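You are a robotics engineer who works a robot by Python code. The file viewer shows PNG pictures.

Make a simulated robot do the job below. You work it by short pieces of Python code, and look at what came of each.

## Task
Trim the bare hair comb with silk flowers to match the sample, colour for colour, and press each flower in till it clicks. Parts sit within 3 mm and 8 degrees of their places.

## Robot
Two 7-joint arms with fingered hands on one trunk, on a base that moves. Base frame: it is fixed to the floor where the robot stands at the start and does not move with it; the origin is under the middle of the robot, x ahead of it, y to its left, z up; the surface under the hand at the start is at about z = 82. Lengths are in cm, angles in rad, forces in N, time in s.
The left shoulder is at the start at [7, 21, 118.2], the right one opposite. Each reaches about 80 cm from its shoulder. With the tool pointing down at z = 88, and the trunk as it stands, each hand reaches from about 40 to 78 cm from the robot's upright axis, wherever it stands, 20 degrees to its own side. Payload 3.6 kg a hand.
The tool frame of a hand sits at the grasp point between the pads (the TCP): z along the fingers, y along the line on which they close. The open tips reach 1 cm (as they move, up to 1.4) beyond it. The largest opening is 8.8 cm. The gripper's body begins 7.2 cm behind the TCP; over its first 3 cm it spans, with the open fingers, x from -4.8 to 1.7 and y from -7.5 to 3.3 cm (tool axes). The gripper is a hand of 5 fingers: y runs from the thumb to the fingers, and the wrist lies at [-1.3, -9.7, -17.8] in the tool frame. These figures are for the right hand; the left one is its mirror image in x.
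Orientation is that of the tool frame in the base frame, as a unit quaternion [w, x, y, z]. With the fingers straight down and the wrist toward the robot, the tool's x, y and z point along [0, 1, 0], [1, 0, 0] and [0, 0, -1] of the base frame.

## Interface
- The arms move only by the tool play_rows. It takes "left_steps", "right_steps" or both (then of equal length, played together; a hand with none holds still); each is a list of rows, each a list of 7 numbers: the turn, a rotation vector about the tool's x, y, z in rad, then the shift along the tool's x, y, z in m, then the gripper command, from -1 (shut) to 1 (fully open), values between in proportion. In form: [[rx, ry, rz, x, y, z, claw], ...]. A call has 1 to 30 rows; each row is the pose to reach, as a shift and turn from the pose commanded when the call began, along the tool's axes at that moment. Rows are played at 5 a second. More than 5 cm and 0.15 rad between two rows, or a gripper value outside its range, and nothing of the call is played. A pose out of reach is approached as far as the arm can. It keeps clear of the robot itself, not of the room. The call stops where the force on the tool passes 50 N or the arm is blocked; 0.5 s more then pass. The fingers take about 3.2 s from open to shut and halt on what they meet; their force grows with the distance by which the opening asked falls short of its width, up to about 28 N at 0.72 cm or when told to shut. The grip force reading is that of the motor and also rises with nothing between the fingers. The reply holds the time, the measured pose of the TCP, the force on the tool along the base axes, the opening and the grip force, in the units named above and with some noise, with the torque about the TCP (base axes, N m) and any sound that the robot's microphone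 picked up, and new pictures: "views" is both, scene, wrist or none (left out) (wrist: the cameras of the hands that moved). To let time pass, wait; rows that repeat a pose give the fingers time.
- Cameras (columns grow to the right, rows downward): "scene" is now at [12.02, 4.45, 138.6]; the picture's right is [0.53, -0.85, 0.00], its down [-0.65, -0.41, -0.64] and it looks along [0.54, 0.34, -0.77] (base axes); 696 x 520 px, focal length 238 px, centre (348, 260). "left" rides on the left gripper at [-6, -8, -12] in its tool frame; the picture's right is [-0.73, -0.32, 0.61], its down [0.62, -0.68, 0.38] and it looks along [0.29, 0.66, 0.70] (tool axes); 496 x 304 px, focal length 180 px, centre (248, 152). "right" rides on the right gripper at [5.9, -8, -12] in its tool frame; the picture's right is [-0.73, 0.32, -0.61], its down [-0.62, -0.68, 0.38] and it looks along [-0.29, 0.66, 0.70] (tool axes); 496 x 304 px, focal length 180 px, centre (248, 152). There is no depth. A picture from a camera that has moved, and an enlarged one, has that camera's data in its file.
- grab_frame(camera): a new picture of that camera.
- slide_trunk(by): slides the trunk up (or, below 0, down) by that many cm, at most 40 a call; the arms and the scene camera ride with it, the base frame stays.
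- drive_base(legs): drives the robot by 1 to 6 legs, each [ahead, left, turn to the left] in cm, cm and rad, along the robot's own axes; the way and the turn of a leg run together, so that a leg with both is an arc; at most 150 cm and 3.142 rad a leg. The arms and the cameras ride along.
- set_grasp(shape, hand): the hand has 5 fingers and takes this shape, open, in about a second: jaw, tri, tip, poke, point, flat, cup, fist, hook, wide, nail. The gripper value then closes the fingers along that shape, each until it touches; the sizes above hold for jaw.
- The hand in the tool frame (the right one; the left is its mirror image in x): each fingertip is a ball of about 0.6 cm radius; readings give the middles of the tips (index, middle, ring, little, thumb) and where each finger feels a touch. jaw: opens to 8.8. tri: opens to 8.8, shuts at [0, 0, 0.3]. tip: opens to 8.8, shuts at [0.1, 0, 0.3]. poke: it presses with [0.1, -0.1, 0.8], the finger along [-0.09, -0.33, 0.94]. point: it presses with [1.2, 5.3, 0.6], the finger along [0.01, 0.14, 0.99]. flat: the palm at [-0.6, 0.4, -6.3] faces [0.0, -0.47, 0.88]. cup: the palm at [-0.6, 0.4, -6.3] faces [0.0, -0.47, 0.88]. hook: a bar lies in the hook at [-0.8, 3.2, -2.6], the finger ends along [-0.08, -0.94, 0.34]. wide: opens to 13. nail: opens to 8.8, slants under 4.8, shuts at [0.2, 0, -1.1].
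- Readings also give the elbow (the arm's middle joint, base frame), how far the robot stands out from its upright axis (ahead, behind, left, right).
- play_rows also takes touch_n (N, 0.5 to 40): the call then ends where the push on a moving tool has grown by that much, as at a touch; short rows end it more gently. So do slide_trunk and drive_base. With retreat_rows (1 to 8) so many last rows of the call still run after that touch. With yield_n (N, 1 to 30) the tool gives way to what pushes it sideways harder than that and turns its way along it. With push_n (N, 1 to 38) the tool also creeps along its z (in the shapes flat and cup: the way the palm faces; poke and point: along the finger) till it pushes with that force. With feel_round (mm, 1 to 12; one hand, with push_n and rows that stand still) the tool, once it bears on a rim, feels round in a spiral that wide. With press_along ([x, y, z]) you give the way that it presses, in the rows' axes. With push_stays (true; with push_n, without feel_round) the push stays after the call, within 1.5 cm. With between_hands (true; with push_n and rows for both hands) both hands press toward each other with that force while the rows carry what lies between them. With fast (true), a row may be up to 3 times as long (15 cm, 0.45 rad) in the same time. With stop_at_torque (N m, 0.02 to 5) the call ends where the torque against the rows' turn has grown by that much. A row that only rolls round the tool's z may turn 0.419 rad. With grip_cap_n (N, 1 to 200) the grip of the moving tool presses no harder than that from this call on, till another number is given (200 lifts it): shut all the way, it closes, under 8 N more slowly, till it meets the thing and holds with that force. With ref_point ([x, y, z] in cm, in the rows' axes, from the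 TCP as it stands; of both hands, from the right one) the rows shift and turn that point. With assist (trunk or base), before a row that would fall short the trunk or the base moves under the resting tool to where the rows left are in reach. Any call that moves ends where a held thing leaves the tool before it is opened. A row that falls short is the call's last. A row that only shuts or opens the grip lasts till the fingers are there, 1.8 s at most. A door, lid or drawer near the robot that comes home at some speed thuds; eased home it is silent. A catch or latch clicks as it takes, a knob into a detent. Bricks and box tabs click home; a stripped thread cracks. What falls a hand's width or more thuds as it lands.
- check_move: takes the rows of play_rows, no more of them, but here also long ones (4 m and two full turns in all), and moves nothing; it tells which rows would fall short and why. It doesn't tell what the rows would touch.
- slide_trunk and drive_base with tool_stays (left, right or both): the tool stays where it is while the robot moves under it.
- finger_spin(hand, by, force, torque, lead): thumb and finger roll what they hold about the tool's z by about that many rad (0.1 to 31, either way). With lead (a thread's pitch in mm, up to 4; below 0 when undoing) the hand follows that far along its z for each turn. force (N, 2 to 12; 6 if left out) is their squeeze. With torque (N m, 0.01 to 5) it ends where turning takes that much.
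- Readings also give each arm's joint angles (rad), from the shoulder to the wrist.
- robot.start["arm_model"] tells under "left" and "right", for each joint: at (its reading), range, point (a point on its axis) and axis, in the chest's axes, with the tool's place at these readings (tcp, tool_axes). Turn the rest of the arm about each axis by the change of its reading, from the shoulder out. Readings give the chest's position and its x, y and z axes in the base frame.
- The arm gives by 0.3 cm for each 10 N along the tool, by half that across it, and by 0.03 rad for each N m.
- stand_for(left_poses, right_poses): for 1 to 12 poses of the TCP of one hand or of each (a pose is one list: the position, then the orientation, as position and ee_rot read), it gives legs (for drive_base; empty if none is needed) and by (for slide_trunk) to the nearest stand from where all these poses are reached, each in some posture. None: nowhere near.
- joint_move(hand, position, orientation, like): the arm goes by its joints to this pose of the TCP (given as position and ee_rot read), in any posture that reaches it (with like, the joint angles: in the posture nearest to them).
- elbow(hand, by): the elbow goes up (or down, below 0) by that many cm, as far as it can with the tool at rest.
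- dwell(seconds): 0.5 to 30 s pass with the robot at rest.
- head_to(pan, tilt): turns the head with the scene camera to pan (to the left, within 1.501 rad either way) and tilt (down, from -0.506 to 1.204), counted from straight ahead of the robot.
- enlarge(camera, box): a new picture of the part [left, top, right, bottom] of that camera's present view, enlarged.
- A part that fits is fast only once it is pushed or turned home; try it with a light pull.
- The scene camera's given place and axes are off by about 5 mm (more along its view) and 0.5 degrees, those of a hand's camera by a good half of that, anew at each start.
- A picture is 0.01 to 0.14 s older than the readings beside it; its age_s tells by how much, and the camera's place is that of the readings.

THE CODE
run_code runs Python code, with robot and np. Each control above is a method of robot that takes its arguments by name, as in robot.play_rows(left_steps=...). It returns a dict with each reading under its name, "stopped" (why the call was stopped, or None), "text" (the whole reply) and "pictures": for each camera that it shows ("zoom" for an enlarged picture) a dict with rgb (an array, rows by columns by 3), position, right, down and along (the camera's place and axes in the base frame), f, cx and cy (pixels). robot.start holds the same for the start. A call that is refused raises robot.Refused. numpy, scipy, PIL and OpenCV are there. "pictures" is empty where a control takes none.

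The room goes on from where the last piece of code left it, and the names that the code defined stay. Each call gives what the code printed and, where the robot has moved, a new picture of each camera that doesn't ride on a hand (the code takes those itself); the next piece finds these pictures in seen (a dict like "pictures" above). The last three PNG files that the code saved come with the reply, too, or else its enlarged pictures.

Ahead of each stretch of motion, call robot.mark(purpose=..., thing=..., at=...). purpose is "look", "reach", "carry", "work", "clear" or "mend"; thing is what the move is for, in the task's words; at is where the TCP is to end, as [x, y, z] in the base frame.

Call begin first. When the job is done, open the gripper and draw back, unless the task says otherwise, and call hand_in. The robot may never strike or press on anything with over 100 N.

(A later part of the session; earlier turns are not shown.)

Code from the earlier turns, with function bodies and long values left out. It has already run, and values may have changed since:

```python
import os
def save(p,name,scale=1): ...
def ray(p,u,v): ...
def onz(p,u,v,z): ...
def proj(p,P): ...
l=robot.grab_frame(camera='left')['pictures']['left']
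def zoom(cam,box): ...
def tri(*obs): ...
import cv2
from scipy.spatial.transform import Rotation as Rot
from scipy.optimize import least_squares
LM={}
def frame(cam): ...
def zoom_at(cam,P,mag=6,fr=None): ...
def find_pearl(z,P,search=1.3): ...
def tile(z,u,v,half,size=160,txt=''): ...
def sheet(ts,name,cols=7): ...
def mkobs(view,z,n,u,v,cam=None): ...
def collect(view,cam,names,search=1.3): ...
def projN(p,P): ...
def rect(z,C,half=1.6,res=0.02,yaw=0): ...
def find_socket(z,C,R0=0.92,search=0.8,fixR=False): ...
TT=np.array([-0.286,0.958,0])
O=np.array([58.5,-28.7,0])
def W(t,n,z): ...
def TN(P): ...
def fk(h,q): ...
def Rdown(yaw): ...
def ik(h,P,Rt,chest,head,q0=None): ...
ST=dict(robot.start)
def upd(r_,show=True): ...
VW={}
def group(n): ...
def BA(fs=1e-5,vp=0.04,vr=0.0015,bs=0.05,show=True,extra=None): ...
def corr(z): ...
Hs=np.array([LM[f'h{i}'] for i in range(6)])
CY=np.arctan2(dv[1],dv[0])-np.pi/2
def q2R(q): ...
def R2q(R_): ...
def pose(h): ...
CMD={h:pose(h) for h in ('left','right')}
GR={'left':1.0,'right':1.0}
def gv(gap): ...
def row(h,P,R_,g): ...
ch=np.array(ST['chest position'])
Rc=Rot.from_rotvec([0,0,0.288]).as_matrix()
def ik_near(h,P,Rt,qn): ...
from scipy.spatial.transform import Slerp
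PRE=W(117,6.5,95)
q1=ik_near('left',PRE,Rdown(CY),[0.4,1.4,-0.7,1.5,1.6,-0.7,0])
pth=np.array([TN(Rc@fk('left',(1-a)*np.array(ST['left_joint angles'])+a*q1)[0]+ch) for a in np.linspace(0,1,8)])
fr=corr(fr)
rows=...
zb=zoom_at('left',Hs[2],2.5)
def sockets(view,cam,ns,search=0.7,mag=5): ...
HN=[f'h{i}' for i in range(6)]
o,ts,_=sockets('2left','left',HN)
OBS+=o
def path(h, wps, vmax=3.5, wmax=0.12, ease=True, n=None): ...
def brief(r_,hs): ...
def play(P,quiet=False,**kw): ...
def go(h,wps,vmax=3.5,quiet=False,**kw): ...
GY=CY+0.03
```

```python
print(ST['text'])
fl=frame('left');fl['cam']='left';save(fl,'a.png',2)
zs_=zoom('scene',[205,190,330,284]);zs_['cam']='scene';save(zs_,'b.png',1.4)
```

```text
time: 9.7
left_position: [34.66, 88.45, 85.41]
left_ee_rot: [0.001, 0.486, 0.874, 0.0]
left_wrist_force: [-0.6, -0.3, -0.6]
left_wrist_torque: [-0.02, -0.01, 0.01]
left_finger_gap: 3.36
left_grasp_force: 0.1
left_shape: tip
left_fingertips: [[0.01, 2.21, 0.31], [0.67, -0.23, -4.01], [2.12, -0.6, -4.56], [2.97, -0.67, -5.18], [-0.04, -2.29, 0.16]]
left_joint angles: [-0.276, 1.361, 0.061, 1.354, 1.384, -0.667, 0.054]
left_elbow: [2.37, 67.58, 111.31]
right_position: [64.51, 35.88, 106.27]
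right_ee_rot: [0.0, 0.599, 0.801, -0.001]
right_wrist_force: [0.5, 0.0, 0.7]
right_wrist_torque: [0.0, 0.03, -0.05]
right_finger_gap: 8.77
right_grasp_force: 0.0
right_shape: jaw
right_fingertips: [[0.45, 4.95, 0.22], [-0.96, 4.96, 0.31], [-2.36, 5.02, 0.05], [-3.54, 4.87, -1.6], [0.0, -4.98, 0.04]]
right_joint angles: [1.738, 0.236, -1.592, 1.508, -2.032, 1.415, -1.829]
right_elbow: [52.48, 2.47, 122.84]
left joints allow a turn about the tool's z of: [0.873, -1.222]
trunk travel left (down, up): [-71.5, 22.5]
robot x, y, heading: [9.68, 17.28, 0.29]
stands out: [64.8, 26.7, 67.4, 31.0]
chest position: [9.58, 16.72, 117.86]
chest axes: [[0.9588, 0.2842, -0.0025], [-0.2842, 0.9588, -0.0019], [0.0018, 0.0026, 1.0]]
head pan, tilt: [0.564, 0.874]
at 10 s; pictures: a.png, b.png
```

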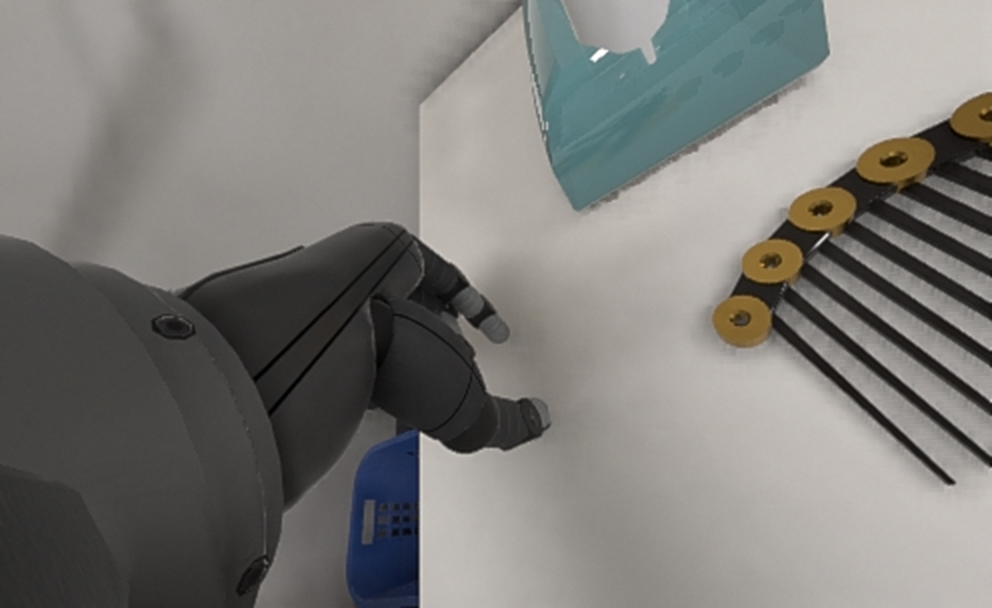

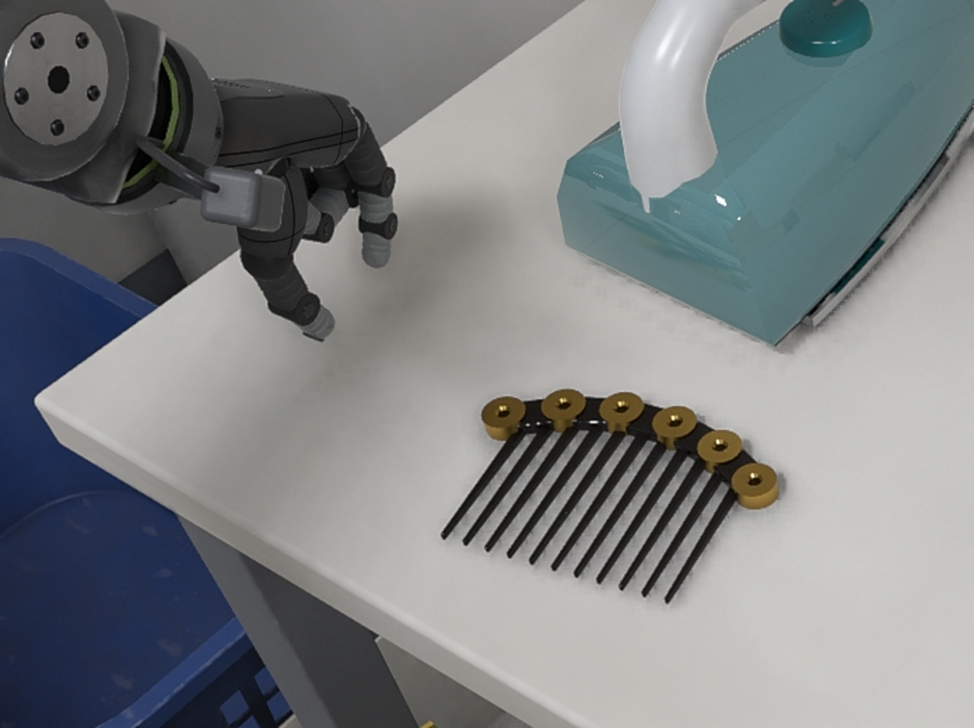

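```python
HZ=LM['h0'][2]
for i,uv in enumerate([(503,412),(563,404),(621,407),(674,421),(719,446),(755,479)]): LM[f'g{i}']=onz(corr(zs_),uv[0]/1.4,uv[1]/1.4,HZ)
GN=[f'g{i}' for i in range(6)]
def group(n): return {'g':'h','k':'h'}.get(n[0],n[0]) if n[0] in 'sfhkg' else None
o1,t1,_=sockets('3left','left',GN[:4],mag=4);o2,t2,_=sockets('3scene','scene',GN);OBS+=o1+o2;sheet(t1+t2,'a.png',5);BA(show=False)
print([LM[g]-LM[h] for g,h in zip(GN,HN)],LM['g0'])
dv=LM['g0']-LM['g5'];CY=np.arctan2(dv[1],dv[0])-np.pi/2;print(CY);GY=CY+0.03
assert len(o1)>=3 and len(o2)>=4
robot.mark(purpose='reach',thing='bare hair comb',at=[float(x) for x in LM['g0']])
go('left',[(LM['g0']+[0,0,2.4],Rdown(GY),gv(3.2))],vmax=2.5)
save(zoom_at('left',LM['g0']+[0,0,1.0],3),'b.png',2)
o1,t1,res=sockets('4left','left',GN,mag=4)
```

```text
left g0 [0.085 0.01  0.   ] 0.906 84
left g1 [ 0.097 -0.02   0.   ] 0.91 83
left g2 [ 0.109 -0.05   0.   ] 0.91 82
left g3 [ 0.123 -0.073  0.   ] 0.908 84
scene g0 [ 0.021 -0.036  0.   ] 0.893 71
scene g1 [-0.006 -0.061  0.   ] 0.912 60
scene g2 [-0.006 -0.076  0.   ] 0.91 62
scene g3 [-0.006 -0.057  0.   ] 0.902 57
scene g4 [ 0.01 -0.05  0.  ] 0.91 61
scene g5 [-0.043 -0.009  0.   ] 0.901 73
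cost 21.4 nobs 75 rms cm 0.0058 base [-0.001 -0.015 -0.   ]
scene [ 0.305 -0.312  0.671] [-0.197  0.535 -0.173] 0.0 sd [0.181 0.186 0.216]
left [-0.029  0.241 -0.143] [-0.034 -0.132  0.02 ] -0.0 sd [0.179 0.159 0.226]
right [ 0.101  0.106 -0.012] [0.14  0.019 0.23 ] -0.0 sd [0.186 0.182 0.268]
[array([ 2.188, -8.06 , -0.002]), array([ 2.191, -8.075, -0.001]), array([ 2.191, -8.093, -0.   ]), array([ 2.186, -8.11 ,  0.002]), array([ 2.164, -8.125,  0.001]), array([ 2.16 , -8.107,  0.002])] [36.704 80.095 82.525]
0.5236569294047078
time: 12.3
left_position: [36.89, 80.16, 84.73]
left_ee_rot: [0.001, 0.486, 0.874, 0.0]
left_wrist_force: [0.0, -0.2, -0.7]
left_wrist_torque: [0.04, -0.02, 0.01]
left_finger_gap: 3.46
left_grasp_force: 0.0
left_fingertips: [[0.01, 2.21, 0.31], [0.67, -0.23, -4.01], [2.12, -0.6, -4.56], [2.97, -0.67, -5.18], [-0.04, -2.29, 0.16]]
left joints allow a turn about the tool's z of: [1.396, -0.873]
left g0 [-0.16  -0.187  0.   ] 0.891 74
left g1 [-0.166 -0.184  0.   ] 0.897 85
left g2 [-0.173 -0.178  0.   ] 0.897 87
left g3 [-0.178 -0.172  0.   ] 0.896 86
left g4 [-0.163 -0.162  0.   ] 0.896 88
left g5 [-0.174 -0.186  0.   ] 0.893 89
at 12 s; pictures: scene, a.png, b.png
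```

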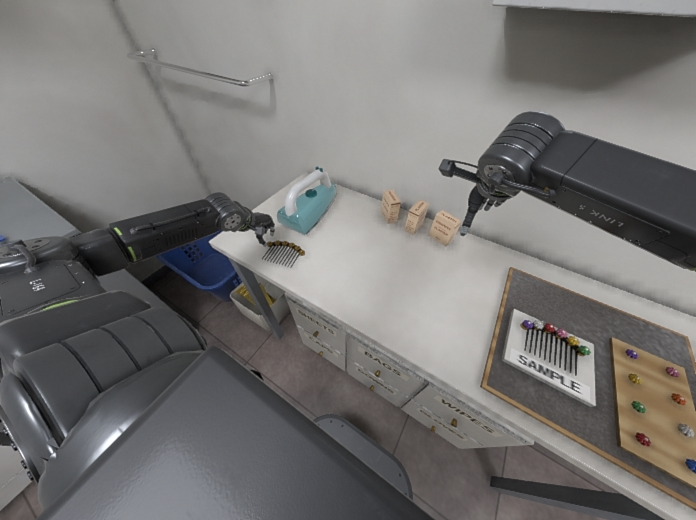

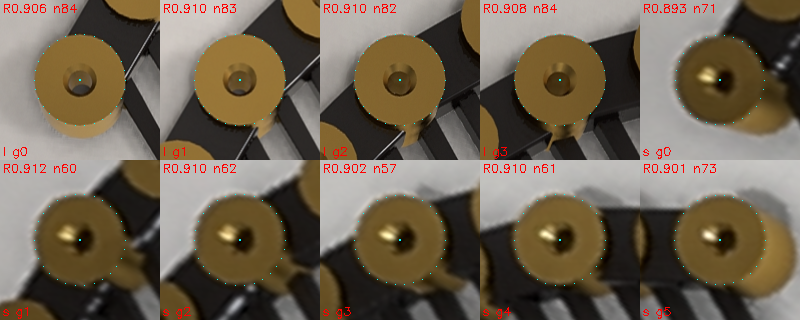

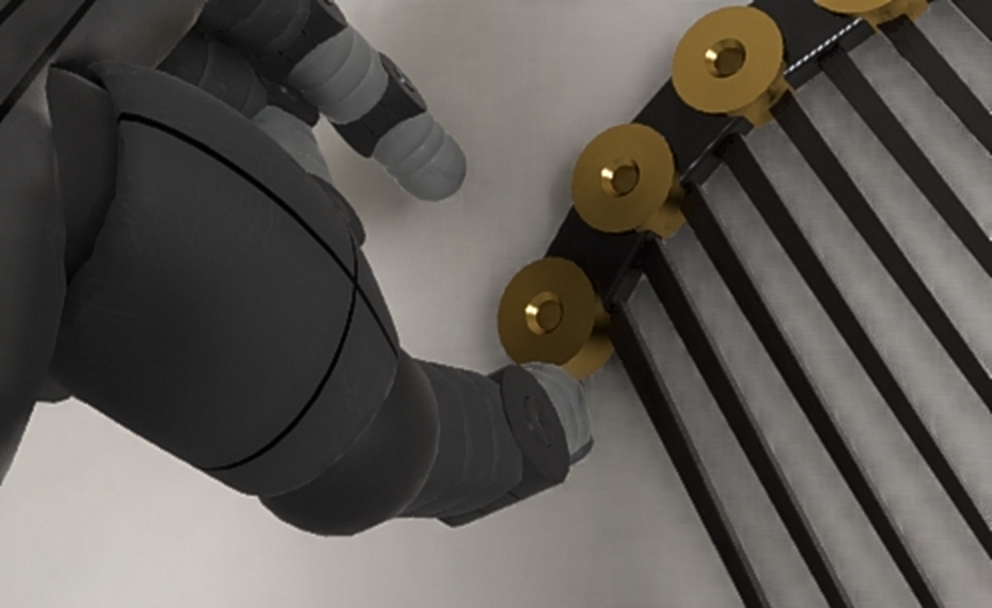

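```python
OBS+=o1;BA(show=True)
g=robot.grab_frame(camera='left');print(g['text']);print([k for k in g]);f_=g['pictures']['left'];print({k:v for k,v in f_.items() if k!='rgb'})
p,R_=pose('left');print(R_.T@(f_['position']-p),R_.T@f_['along'],CMD['left'][0])
p=np.array(robot.start['left_position']);R_=q2R(robot.start['left_ee_rot']);print(R_.T@(l['position']-p),R_.T@l['along'])
```

```text
cost 32.6 nobs 81 rms cm 0.006 base [ 0.009 -0.007 -0.   ]
scene [ 0.373 -0.27   0.643] [-0.211  0.549 -0.082] 0.0 sd [0.173 0.185 0.215]
left [-0.039  0.166 -0.092] [-0.004 -0.064  0.125] -0.0 sd [0.178 0.156 0.218]
right [0.163 0.16  0.091] [0.076 0.026 0.292] -0.0 sd [0.184 0.178 0.255]
0left [ 0.003 -0.001 -0.005] [ 0.011 -0.001 -0.025]
0right [-0.002  0.003 -0.009] [ 0.016  0.026 -0.029]
0scene [-0.002 -0.011  0.001] [-0.006  0.015  0.014]
1left [ 0.008  0.009 -0.004] [-0.035  0.03  -0.   ]
1right [0.007 0.001 0.009] [-0.009 -0.024  0.056]
1scene [0.002 0.004 0.009] [ 0.009  0.012 -0.024]
2left [-0.017 -0.01  -0.011] [ 0.015 -0.028 -0.015]
3left [ 0.05   0.048 -0.023] [-0.047  0.07   0.058]
3scene [ 0.003  0.004 -0.007] [-0.009 -0.011  0.008]
4left [-0.044 -0.041  0.042] [ 0.056 -0.078 -0.006]
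f_blue [ 64.637 -16.671  84.753] [0.286 0.26  0.279]
f_green [68.433 -8.24  84.754] [0.289 0.244 0.279]
f_orange [ 76.21  -13.293  84.755] [0.318 0.263 0.279]
f_pink [ 81.997 -11.603  84.755] [0.335 0.267 0.279]
f_purple [80.026 -4.861 84.754] [0.322 0.251 0.279]
f_red [62.657 -9.926 84.754] [0.276 0.242 0.279]
f_yellow [74.226 -6.553 84.755] [0.305 0.247 0.279]
g0 [36.727 80.04  82.473] [0.177 0.175 0.232]
g1 [38.821 78.794 82.473] [0.18  0.174 0.232]
g2 [40.537 77.052 82.473] [0.181 0.173 0.231]
g3 [41.751 74.933 82.476] [0.182 0.171 0.231]
g4 [42.384 72.57  82.475] [0.182 0.169 0.231]
g5 [42.398 70.132 82.477] [0.18  0.167 0.231]
h0 [34.624 88.177 82.475] [0.191 0.188 0.232]
h1 [36.716 86.946 82.475] [0.193 0.187 0.232]
h2 [38.433 85.224 82.474] [0.193 0.185 0.232]
h3 [39.654 83.121 82.475] [0.193 0.182 0.232]
h4 [40.299 80.773 82.473] [0.192 0.179 0.231]
h5 [40.33  78.346 82.472] [0.19  0.177 0.231]
s_green [71.734  2.96  86.072] [0.284 0.226 0.267]
s_pink [72.21   7.793 86.068] [0.283 0.219 0.267]
s_purple [68.483 13.944 86.071] [0.268 0.207 0.267]
s_red [71.517 10.145 86.07 ] [0.279 0.215 0.267]
s_yellow [72.283  5.344 86.069] [0.285 0.223 0.267]
taken
['stopped', 'text', 'taken', 'pictures']
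{'position': array([33.02, 70.81, 96.68]), 'right': array([ 0.109, -0.789, -0.605]), 'down': array([-0.907,  0.17 , -0.385]), 'along': array([ 0.407,  0.591, -0.697]), 'f': 179.7, 'cx': 248.0, 'cy': 152.0, 'age_s': 0.038}
[ -5.921  -8.209 -11.948] [0.288 0.657 0.697] [36.704 80.095 84.925]
[ -5.947  -7.847 -11.901] [0.29  0.657 0.695]
at 12 s; pictures: none, as the robot has not moved
```

```python
rd={'0left':([39.63,42.67,111.95],[0.0,0.707,0.707,-0.001]),'1left':([35.39,68.77,112.06],[0.001,0.598,0.802,-0.001]),'2left':([31.44,85.3,95.01],[0.001,0.5,0.866,-0.001]),'3left':([34.66,88.45,85.41],[0.001,0.486,0.874,0]),'4left':([36.89,80.16,84.73],[0.001,0.486,0.874,0]),'0right':([58.43,3.06,106.36],[0,0.708,0.707,-0.001]),'1right':([64.52,35.91,106.26],[0,0.599,0.801,-0.001])}
for v,(p,q) in rd.items():
    ps={tuple(o['pos']) for o in OBS if o['view']==v}
    print(v,[q2R(q).T@(np.array(c)-p) for c in ps])
for i in range(3):
    f_=frame('left');print(f_['position'],f_['along']*100,f_['age_s'])
f_=frame('right');p,R_=pose('right');print(R_.T@(f_['position']-p))
for h in ('left','right'):
    print(np.array(ST['chest axes']).T@fk(h,ST[h+'_joint angles'])[0]+ST['chest position']-pose(h)[0], np.array(robot.start['chest axes']).T@fk(h,robot.start[h+'_joint angles'])[0]+robot.start['chest position']-robot.start[h+'_position'])
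o1,t1,res=sockets('4left','left',GN[:3],mag=4)
print(os.listdir('.'))
```

```text
0left [array([ -5.947,  -7.847, -11.901])]
1left [array([ -6.006,  -8.012, -11.83 ])]
2left [array([ -5.902,  -7.982, -11.658])]
3left [array([ -5.935,  -7.865, -11.927])]
4left [array([ -5.921,  -8.209, -11.948])]
0right [array([  5.982,  -8.075, -11.787])]
1right [array([  6.107,  -7.984, -11.965])]
[33.02 70.81 96.68] [ 40.69  59.06 -69.68] 0.038
[33.02 70.81 96.68] [ 40.69  59.06 -69.68] 0.038
[33.02 70.81 96.68] [ 40.69  59.06 -69.68] 0.038
[  6.107  -7.984 -11.975]
[-0.33  -0.265  0.204] [-0.342 -0.201  0.165]
[-0.205 -0.199  0.205] [-0.465 -0.204 -0.003]
left g0 [-0.076 -0.09   0.   ] 0.894 74
left g1 [-0.079 -0.088  0.   ] 0.9 85
left g2 [-0.081 -0.084  0.   ] 0.899 86
['now.json', '.link', '.new', 'a.png', '.mark', 'c.png', '.shown', 'printed.txt', 'pics', 'b.png']
at 12 s; pictures: 137_zoom.png, 138_zoom.png, 139_zoom.png
```

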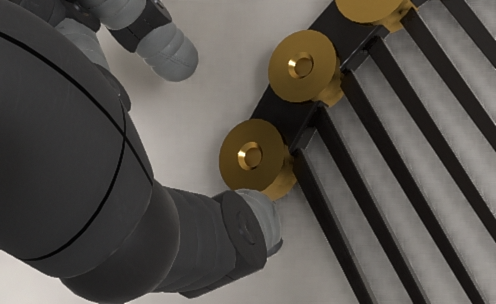

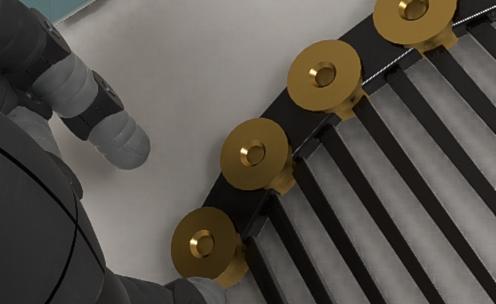

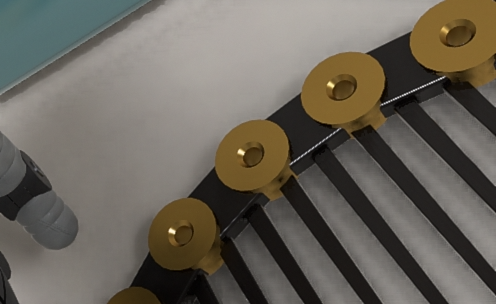

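```python
OFF={'left':np.array([-5.95,-8.0,-11.9]),'right':np.array([5.95,-8.0,-11.9])}
for o in OBS:
    o.setdefault('pos_g',o['pos'].copy())
    if o['view'] in rd: p,q=rd[o['view']];o['pos_t']=np.array(p)+q2R(q)@OFF[o['cam']]
for al in (1,0,0.5):
    for o in OBS:
        if 'pos_t' in o: o['pos']=al*o['pos_g']+(1-al)*o['pos_t']
    print('alpha',al);BA(show=False);print(LM['g0'],{k:v[:3] for k,v in VW.items() if 'left' in k})
```

```text
alpha 1
cost 32.6 nobs 81 rms cm 0.006 base [ 0.009 -0.007 -0.   ]
scene [ 0.373 -0.27   0.643] [-0.211  0.549 -0.082] 0.0 sd [0.173 0.185 0.215]
left [-0.039  0.166 -0.092] [-0.004 -0.064  0.125] -0.0 sd [0.178 0.156 0.218]
right [0.163 0.16  0.091] [0.076 0.026 0.292] -0.0 sd [0.184 0.178 0.255]
[36.727 80.04  82.473] {'0left': array([ 0.003, -0.001, -0.005]), '1left': array([ 0.008,  0.009, -0.004]), '2left': array([-0.017, -0.01 , -0.011]), '3left': array([ 0.05 ,  0.048, -0.023]), '4left': array([-0.044, -0.041,  0.042])}
alpha 0
cost 34.0 nobs 81 rms cm 0.0061 base [-0.    -0.006  0.   ]
scene [ 0.433 -0.405  0.659] [-0.209  0.477 -0.139] 0.0 sd [0.173 0.185 0.215]
left [-0.096  0.163  0.013] [-0.047 -0.207  0.047] -0.0 sd [0.178 0.156 0.218]
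right [0.039 0.008 0.176] [0.121 0.034 0.198] -0.0 sd [0.184 0.178 0.254]
[36.792 80.162 82.473] {'0left': array([-0.011, -0.022, -0.   ]), '1left': array([ 0.026,  0.005, -0.008]), '2left': array([-0.004,  0.032,  0.027]), '3left': array([ 0.011, -0.041,  0.024]), '4left': array([-0.024,  0.031, -0.042])}
alpha 0.5
cost 23.8 nobs 81 rms cm 0.0055 base [ 0.004 -0.007  0.   ]
scene [ 0.402 -0.338  0.651] [-0.21   0.513 -0.111] 0.0 sd [0.173 0.185 0.215]
left [-0.068  0.165 -0.04 ] [-0.025 -0.136  0.086] -0.0 sd [0.178 0.156 0.218]
right [0.1   0.084 0.132] [0.099 0.03  0.245] -0.0 sd [0.184 0.178 0.254]
[36.758 80.1   82.474] {'0left': array([-0.004, -0.012, -0.002]), '1left': array([ 0.017,  0.007, -0.006]), '2left': array([-0.011,  0.011,  0.008]), '3left': array([0.03 , 0.003, 0.   ]), '4left': array([-0.034, -0.005, -0.   ])}
at 12 s; pictures: none, as the robot has not moved
```

```python
_mk=mkobs
def mkobs(view,z,n,u,v,cam=None):
    o=_mk(view,z,n,u,v,cam);o['pos_g']=o['pos'].copy()
    if o['cam']!='scene':
        p,R_=pose(o['cam']);o['pos_t']=p+R_@OFF[o['cam']];o['pos_c']=CMD[o['cam']][0]+R_@OFF[o['cam']];o['pos']=(o['pos_g']+o['pos_t'])/2
    return o
BA(vp=0.07,show=False)
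G=np.array([36.65,80.05,0]);Rg=Rdown(GY)
zs=[84.5,84.0,83.55,83.2,82.95,82.8,82.7,82.6,82.5,82.4,82.3,82.2]
r_=play({'left':[(G+[0,0,z],Rg,gv(3.2)) for z in zs]},touch_n=2.0)
save(zoom_at('left',LM['g0'],3.5),'a.png',2);save(zoom_at('scene',LM['g0'],9),'b.png',1.2)
```

```text
cost 21.1 nobs 81 rms cm 0.0053 base [-0.    -0.007  0.   ]
scene [ 0.353 -0.343  0.639] [-0.221  0.52  -0.121] 0.0 sd [0.187 0.192 0.229]
left [-0.06   0.191 -0.078] [-0.021 -0.132  0.073] -0.0 sd [0.181 0.162 0.232]
right [0.075 0.084 0.07 ] [0.08  0.031 0.234] -0.0 sd [0.188 0.183 0.265]
time: 14.3
left_position: [36.62, 80.03, 82.92]
left_ee_rot: [0.001, 0.486, 0.874, 0.0]
left_wrist_force: [-0.9, 1.3, 0.9]
left_wrist_torque: [-0.03, -0.02, 0.03]
left_finger_gap: 2.57
left_grasp_force: 10.2
left_fingertips: [[-0.11, 1.36, 0.22], [0.64, -0.33, -4.35], [2.09, -0.52, -4.96], [2.94, -0.76, -5.42], [-0.08, -1.33, 0.05]]
left_touch: [[-0.23, 0.94, 0.24], -, -, -, [0.05, -0.89, 0.1]]
left joints allow a turn about the tool's z of: [0.175, -0.873]
stopped in row 7 (left hand): the force on the tool changed by as much as was asked; the commanded pose now lies on the row's line, as far along as the tool got
at 14 s; pictures: scene, a.png, b.png
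```

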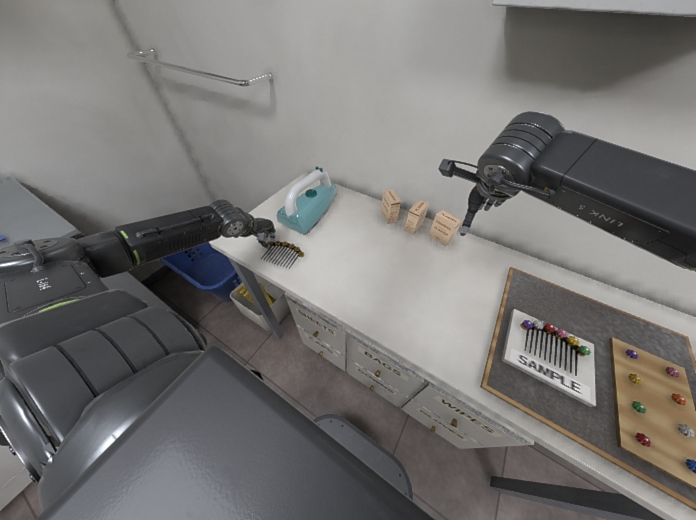

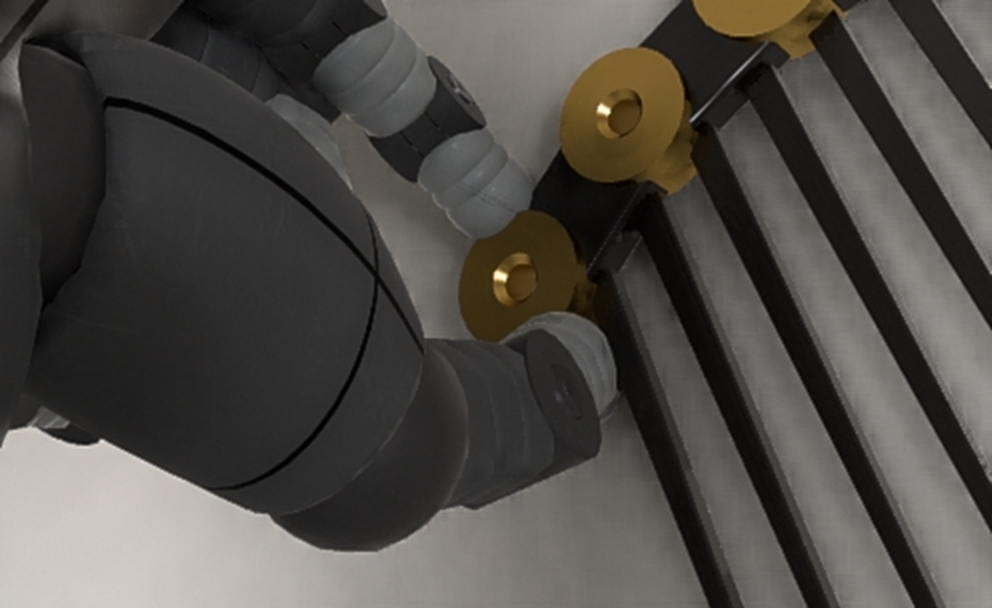

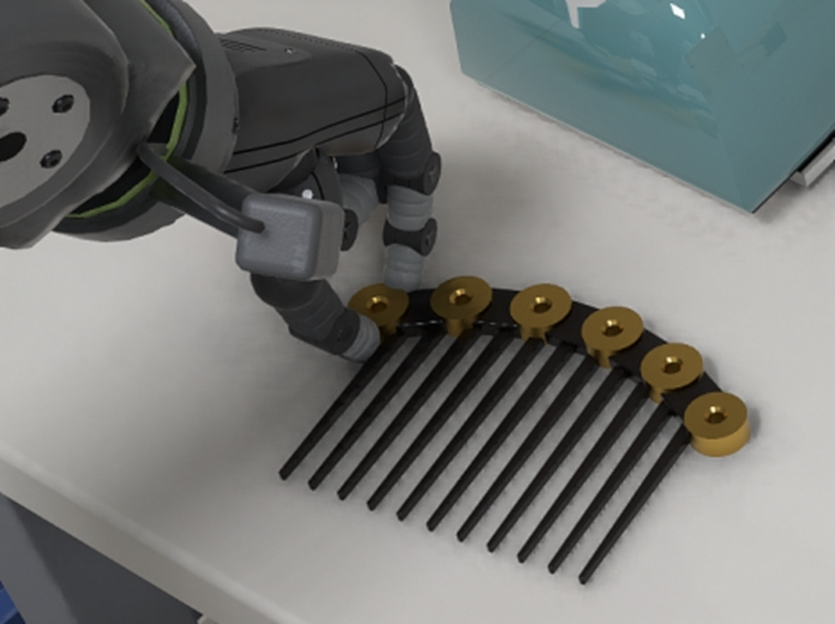

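```python
def pnp_comb(cam,idx,guess,mag=4,search=0.6):
    fr=frame(cam);fr['cam']=cam;fr=corr(fr);rays=[];ts=[];used=[]
    for i in idx:
        z=zoom_at(cam,guess[i],mag,fr)
        if z is None: continue
        z=corr(z);Q,R_,inl,t=find_socket(z,guess[i],0.9,search);ts.append(t);print(i,Q,round(R_,3),inl)
        if inl>40: d=Q-z['position'];rays.append(d/np.linalg.norm(d));used.append(i)
    return fr['position'],np.array(rays),used,ts
Gs=np.array([LM[g] for g in GN]);CM=Gs-Gs[0]
def fit_rigid(o,rays,used,P0,R0=np.eye(3)):
    def f(x):
        P=P0+x[:3]+Rot.from_rotvec(x[3:]).apply(CM[used]@R0.T)-o
        return np.cross(P,rays).ravel()
    s_=least_squares(f,np.zeros(6));return P0+s_.x[:3]+Rot.from_rotvec(s_.x[3:]).apply(CM@R0.T),np.degrees(s_.x[3:]),np.abs(s_.fun).max()
o,rays,used,ts=pnp_comb('left',range(6),Gs);print(fit_rigid(o,rays,used,Gs[0]),Gs)
o2,rays2,used2,ts2=pnp_comb('scene',range(6),Gs,6)
sheet(ts+ts2,'a.png',6);save(zoom_at('scene',LM['g0'],22),'b.png',1.2)
zz=zoom_at('right',LM['g0'],8)
if zz: save(zz,'c.png',2)
```

```text
0 [36.812 79.903 82.511] 0.895 52
1 [38.827 78.541 82.511] 0.898 86
2 [40.436 76.711 82.511] 0.897 87
3 [41.521 74.531 82.513] 0.896 86
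4 [42.019 72.147 82.511] 0.896 87
5 [41.892 69.718 82.512] 0.894 88
(array([[36.814, 79.904, 82.509],
       [38.827, 78.543, 82.511],
       [40.435, 76.711, 82.512],
       [41.521, 74.531, 82.515],
       [42.016, 72.145, 82.513],
       [41.891, 69.719, 82.515]]), array([-0.006, -0.04 , -3.404]), np.float64(0.0012291367362571304)) [[36.713 80.067 82.511]
 [38.803 78.828 82.511]
 [40.517 77.094 82.511]
 [41.731 74.983 82.513]
 [42.367 72.631 82.511]
 [42.386 70.202 82.512]]
0 [36.78  80.044 82.511] 0.902 48
1 [38.79  78.687 82.511] 0.909 73
2 [40.403 76.853 82.511] 0.909 73
3 [41.489 74.671 82.513] 0.906 62
4 [41.985 72.289 82.511] 0.909 67
5 [41.866 69.862 82.512] 0.903 77
at 14 s; pictures: a.png, b.png
```

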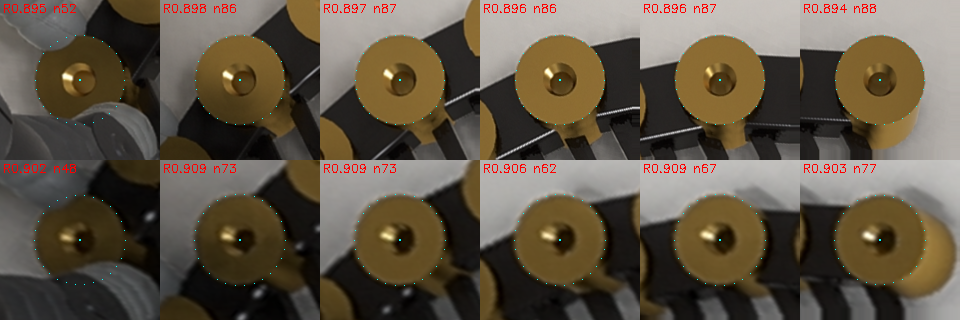

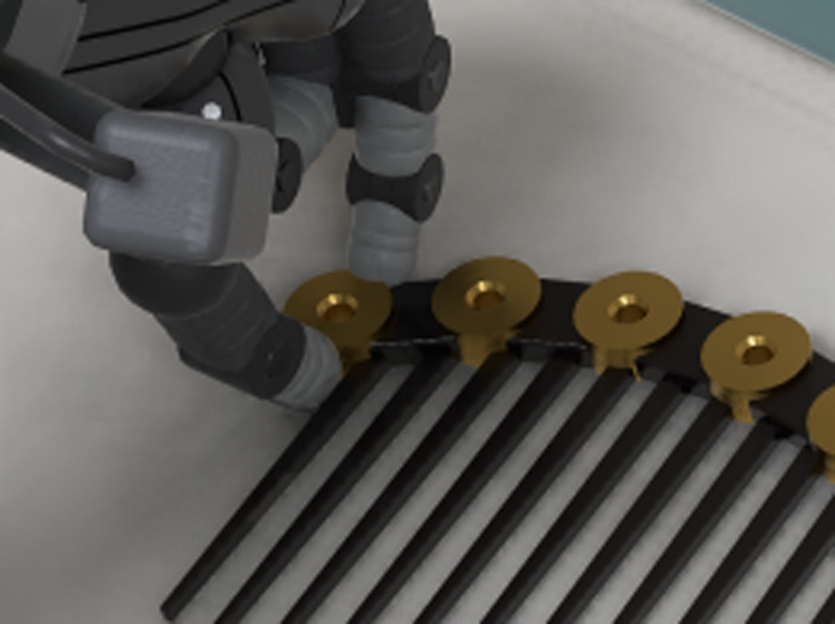

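```python
def overlay(z,h,extra=[],sc=2):
    z=corr(z);im=cv2.resize(z['rgb'],None,fx=sc,fy=sc,interpolation=cv2.INTER_CUBIC);p,R_=pose(h)
    im=(255*(im/255.)**0.7).astype('u1')
    if z['cam']==h: p=frame(h)['position']-R_@OFF[h]
    for k in (0,1,4):
        P=p+R_@ST[h+'_fingertips'][k];u,v=proj(z,P)*sc;rr=0.6*z['f']/((P-z['position'])@z['along'])*sc
        cv2.circle(im,(int(u),int(v)),int(rr),(0,255,0),1)
    for P in extra:
        u,v=proj(z,P)*sc;cv2.drawMarker(im,(int(u),int(v)),(255,0,0),cv2.MARKER_CROSS,9,1)
    return im
p,R_=pose('left');pc=frame('left')['position']-R_@OFF['left'];print(p,pc,ST['left_touch'])
tp=[[-0.23,0.94,0.24],[0.05,-0.89,0.1]]
save(overlay(zoom_at('left',LM['g0'],4.5),'left',[pc+R_@t for t in tp]),'a.png');save(overlay(zoom_at('scene',LM['g0'],22),'left',[p+R_@t for t in tp],1.3),'b.png')
```

```text
[36.62 80.03 82.92] [36.717 79.954 82.897] [[-0.23, 0.94, 0.24], None, None, None, [0.05, -0.89, 0.1]]
at 14 s; pictures: a.png, b.png
```

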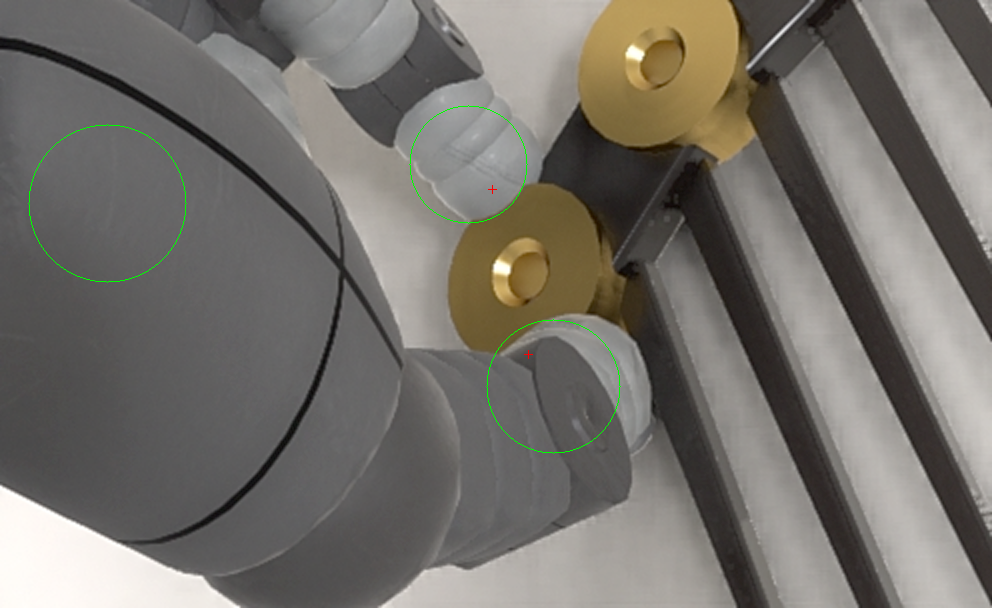

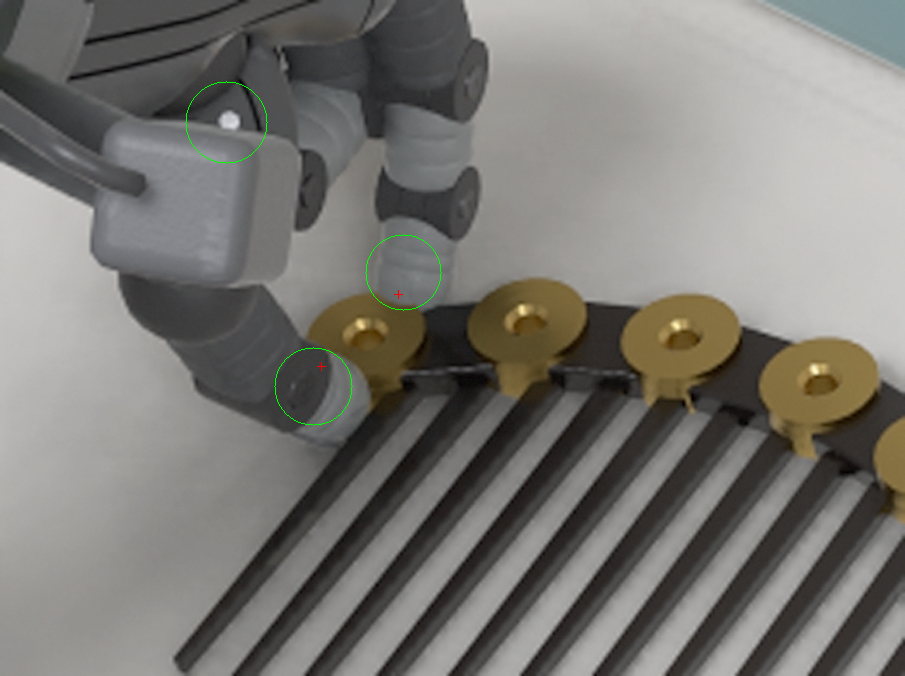

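```python
CMD['left']=(np.array([36.65,80.05,82.9]),Rg)
robot.mark(purpose='carry',thing='bare hair comb',at=[float(x) for x in W(61,14,82.9)])
P0=CMD['left'][0].copy()
r_=play({'left':[(P0,Rg,-1.0)]},grip_cap_n=18)
if ST['left_grasp_force']>8 and ST['left_fingertips'][0][1]-ST['left_fingertips'][4][1]>2.2:
    r_=play({'left':[(P0+[0,0,z],Rg,-1.0) for z in (0.2,0.6,1.1,1.5)]})
save(zoom_at('left',LM['g1']+[0,0,1.5],2),'a.png',2);save(zoom_at('scene',LM['g1'],8),'b.png',1.2)
```

```text
time: 15.1
left_position: [36.64, 80.01, 82.99]
left_ee_rot: [0.001, 0.486, 0.874, 0.0]
left_wrist_force: [-0.4, -0.3, 1.3]
left_mean force: [-0.36, -0.02, 0.62]
left_wrist_torque: [-0.02, 0.0, 0.01]
left_finger_gap: 1.91
left_grasp_force: 7.7
left_fingertips: [[-0.11, 1.36, 0.22], [0.68, -0.15, -4.98], [2.01, -0.54, -5.33], [2.9, -0.6, -5.8], [0.0, -1.21, 0.18]]
left_touch: [[-0.09, 0.9, 0.3], -, -, -, [0.03, -0.87, 0.33]]
left joints allow a turn about the tool's z of: [0.175, -0.873]
at 15 s; pictures: scene, a.png, b.png
```

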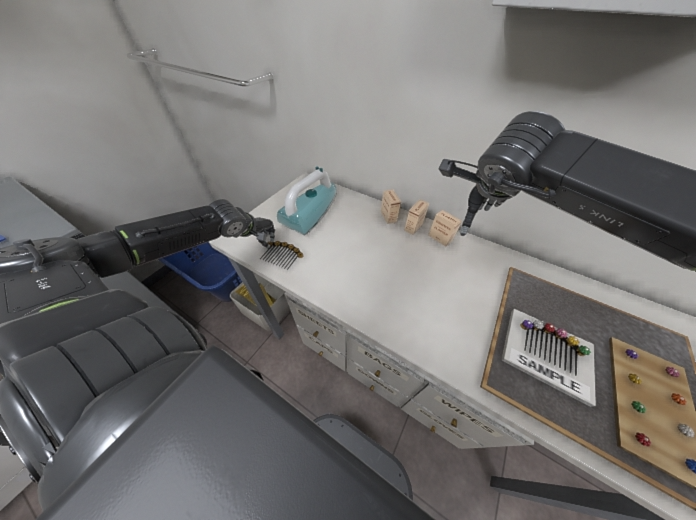

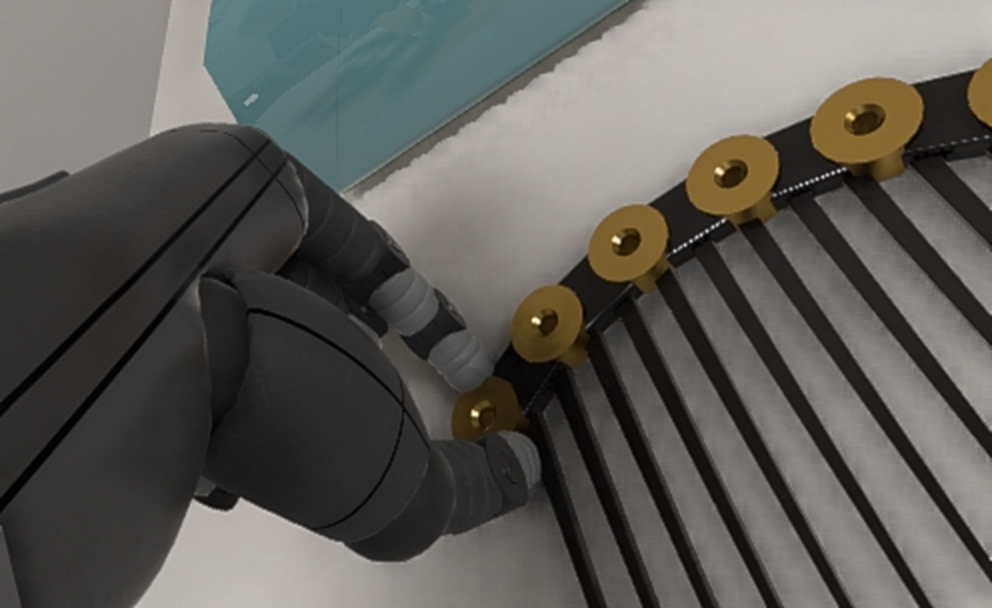

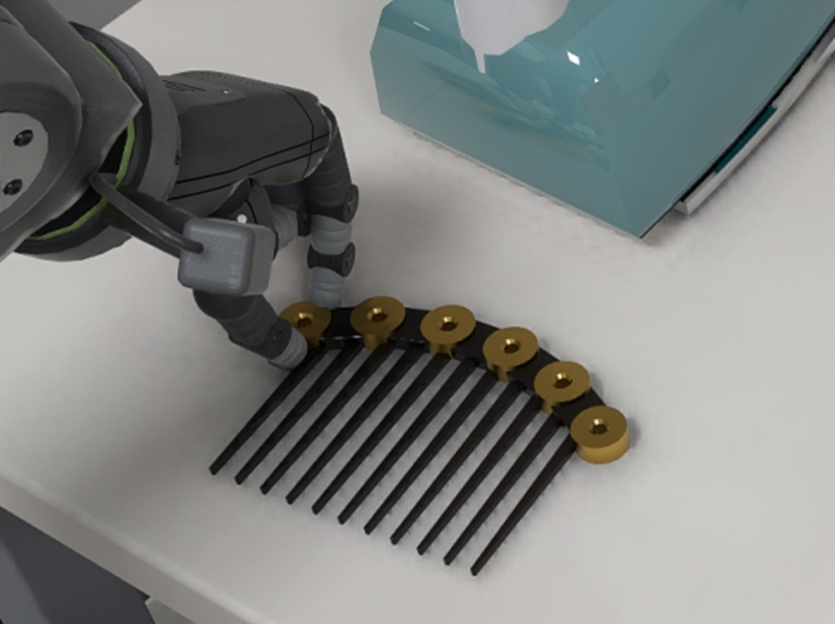

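```python
robot.mark(purpose='mend',thing='bare hair comb',at=[36.7,80.0,82.6])
r_=play({'left':[(P0,Rg,gv(2.9))]})
P1=P0.copy()
r_=play({'left':[(P1-[0,0,0.08*k],Rg,gv(2.9)) for k in range(1,10)]},touch_n=2.5)
save(zoom_at('left',LM['g0'],3.5),'a.png',2);save(zoom_at('scene',LM['g0'],12),'b.png',1.2)
```

```text
time: 16.5
left_position: [36.64, 80.01, 82.95]
left_ee_rot: [0.001, 0.486, 0.874, 0.0]
left_wrist_force: [-0.5, 0.8, 1.1]
left_mean force: [-0.22, -0.01, 1.27]
left_wrist_torque: [0.0, 0.0, 0.0]
left_finger_gap: 2.92
left_grasp_force: 0.1
left_fingertips: [[-0.09, 1.92, 0.34], [0.68, -0.15, -4.98], [2.04, -0.42, -5.38], [3.03, -0.61, -5.83], [0.0, -1.81, 0.19]]
left_touch: [[-0.33, 2.02, 0.99], -, -, -, -]
left joints allow a turn about the tool's z of: [0.175, -0.873]
time: 17.9
left_position: [36.66, 80.0, 82.94]
left_ee_rot: [0.001, 0.486, 0.874, 0.0]
left_wrist_force: [0.4, 0.9, 2.1]
left_wrist_torque: [0.01, -0.04, 0.05]
left_finger_gap: 2.75
left_grasp_force: 0.0
left_fingertips: [[-0.06, 1.79, 0.27], [0.68, -0.15, -4.98], [2.04, -0.42, -5.38], [3.03, -0.61, -5.83], [0.0, -1.81, 0.19]]
left_touch: [[-0.31, 1.89, 1.08], -, -, -, -]
left joints allow a turn about the tool's z of: [0.175, -0.873]
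stopped in row 4 (left hand): the force on the tool changed by as much as was asked; the commanded pose now lies on the row's line, as far along as the tool got
at 18 s; pictures: scene, a.png, b.png
```

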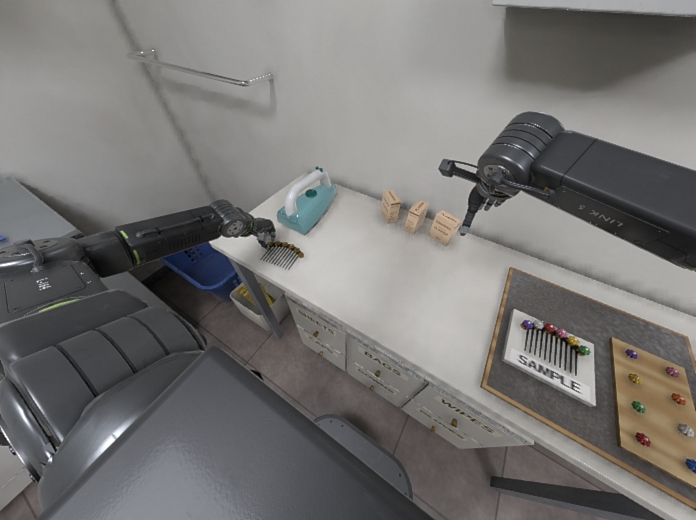

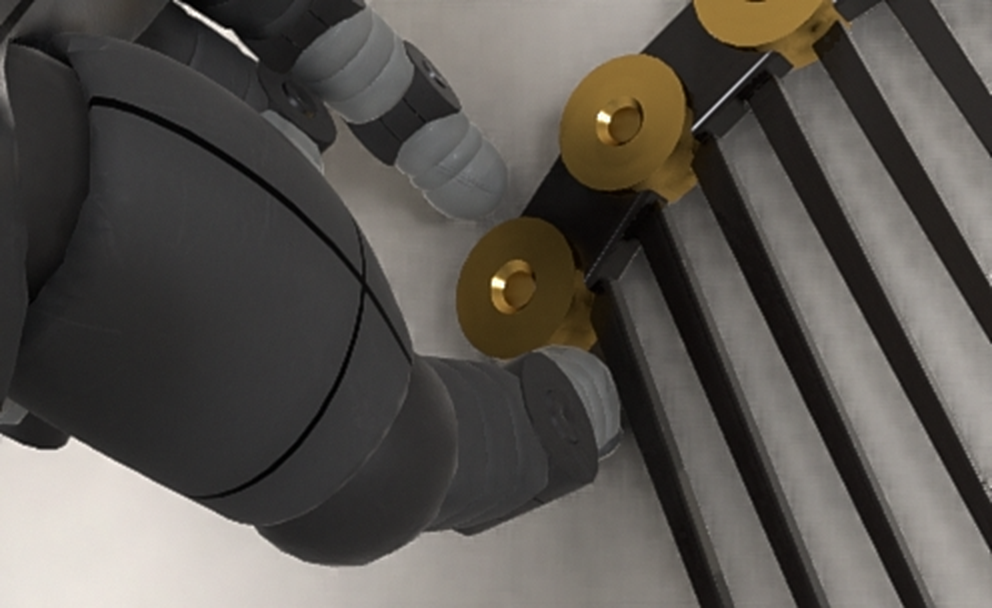

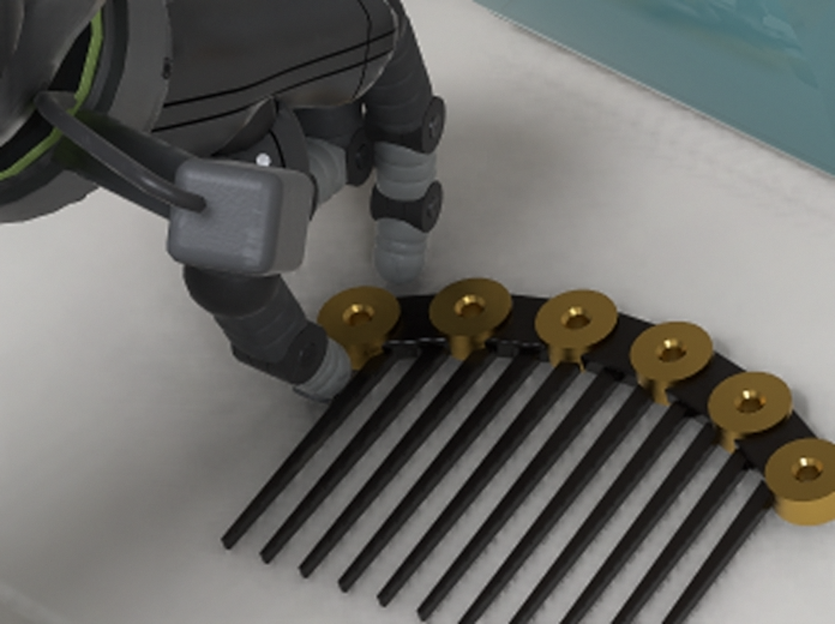

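```python
P0=np.array([36.65,80.05,82.88]);CMD['left']=(P0.copy(),Rg)
Rg2=Rg@Rot.from_rotvec([-0.05,0,0]).as_matrix()
r_=play({'left':[(P0,Rg2,gv(2.9)),(P0,Rg2,-1.0)]},grip_cap_n=14)
robot.mark(purpose='carry',thing='bare hair comb',at=[float(x) for x in W(61,14,82.9)])
if ST['left_grasp_force']>5 and ST['left_fingertips'][0][1]-ST['left_fingertips'][4][1]>2.2:
    r_=play({'left':[(P0+[0,0,z],Rg2,-1.0) for z in (0.2,0.6,1.1,1.5)]})
save(zoom_at('left',LM['g1']+[0,0,1.5],2),'a.png',2);save(zoom_at('scene',LM['g1'],8),'b.png',1.2)
```

```text
time: 19.7
left_position: [36.58, 80.01, 83.16]
left_ee_rot: [0.011, 0.487, 0.873, 0.02]
left_wrist_force: [-1.2, -1.6, 3.8]
left_wrist_torque: [-0.05, 0.01, 0.04]
left_finger_gap: 1.19
left_grasp_force: 14.0
left_fingertips: [[-0.06, 1.09, 0.33], [0.69, -0.31, -4.64], [2.06, -0.63, -5.14], [3.05, -0.73, -5.65], [0.0, -1.29, 0.22]]
left_touch: [[-0.14, 0.77, 0.3], -, -, -, [-0.13, -1.05, 0.36]]
left joints allow a turn about the tool's z of: [0.175, -0.873]
time: 21.1
left_position: [36.57, 79.91, 84.27]
left_ee_rot: [0.011, 0.486, 0.874, 0.019]
left_wrist_force: [-0.3, -0.5, 0.8]
left_wrist_torque: [-0.01, 0.0, 0.02]
left_finger_gap: 0.9
left_grasp_force: 6.4
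left_fingertips: [[-0.14, 0.61, 0.18], [0.72, -0.22, -4.84], [2.0, -0.3, -5.48], [3.1, -0.53, -5.96], [0.03, -0.72, 0.17]]
left_touch: [[-0.08, 0.7, 0.81], -, -, -, [-0.13, -0.97, 0.86]]
left joints allow a turn about the tool's z of: [0.175, -0.873]
at 21 s; pictures: scene, a.png, b.png
```

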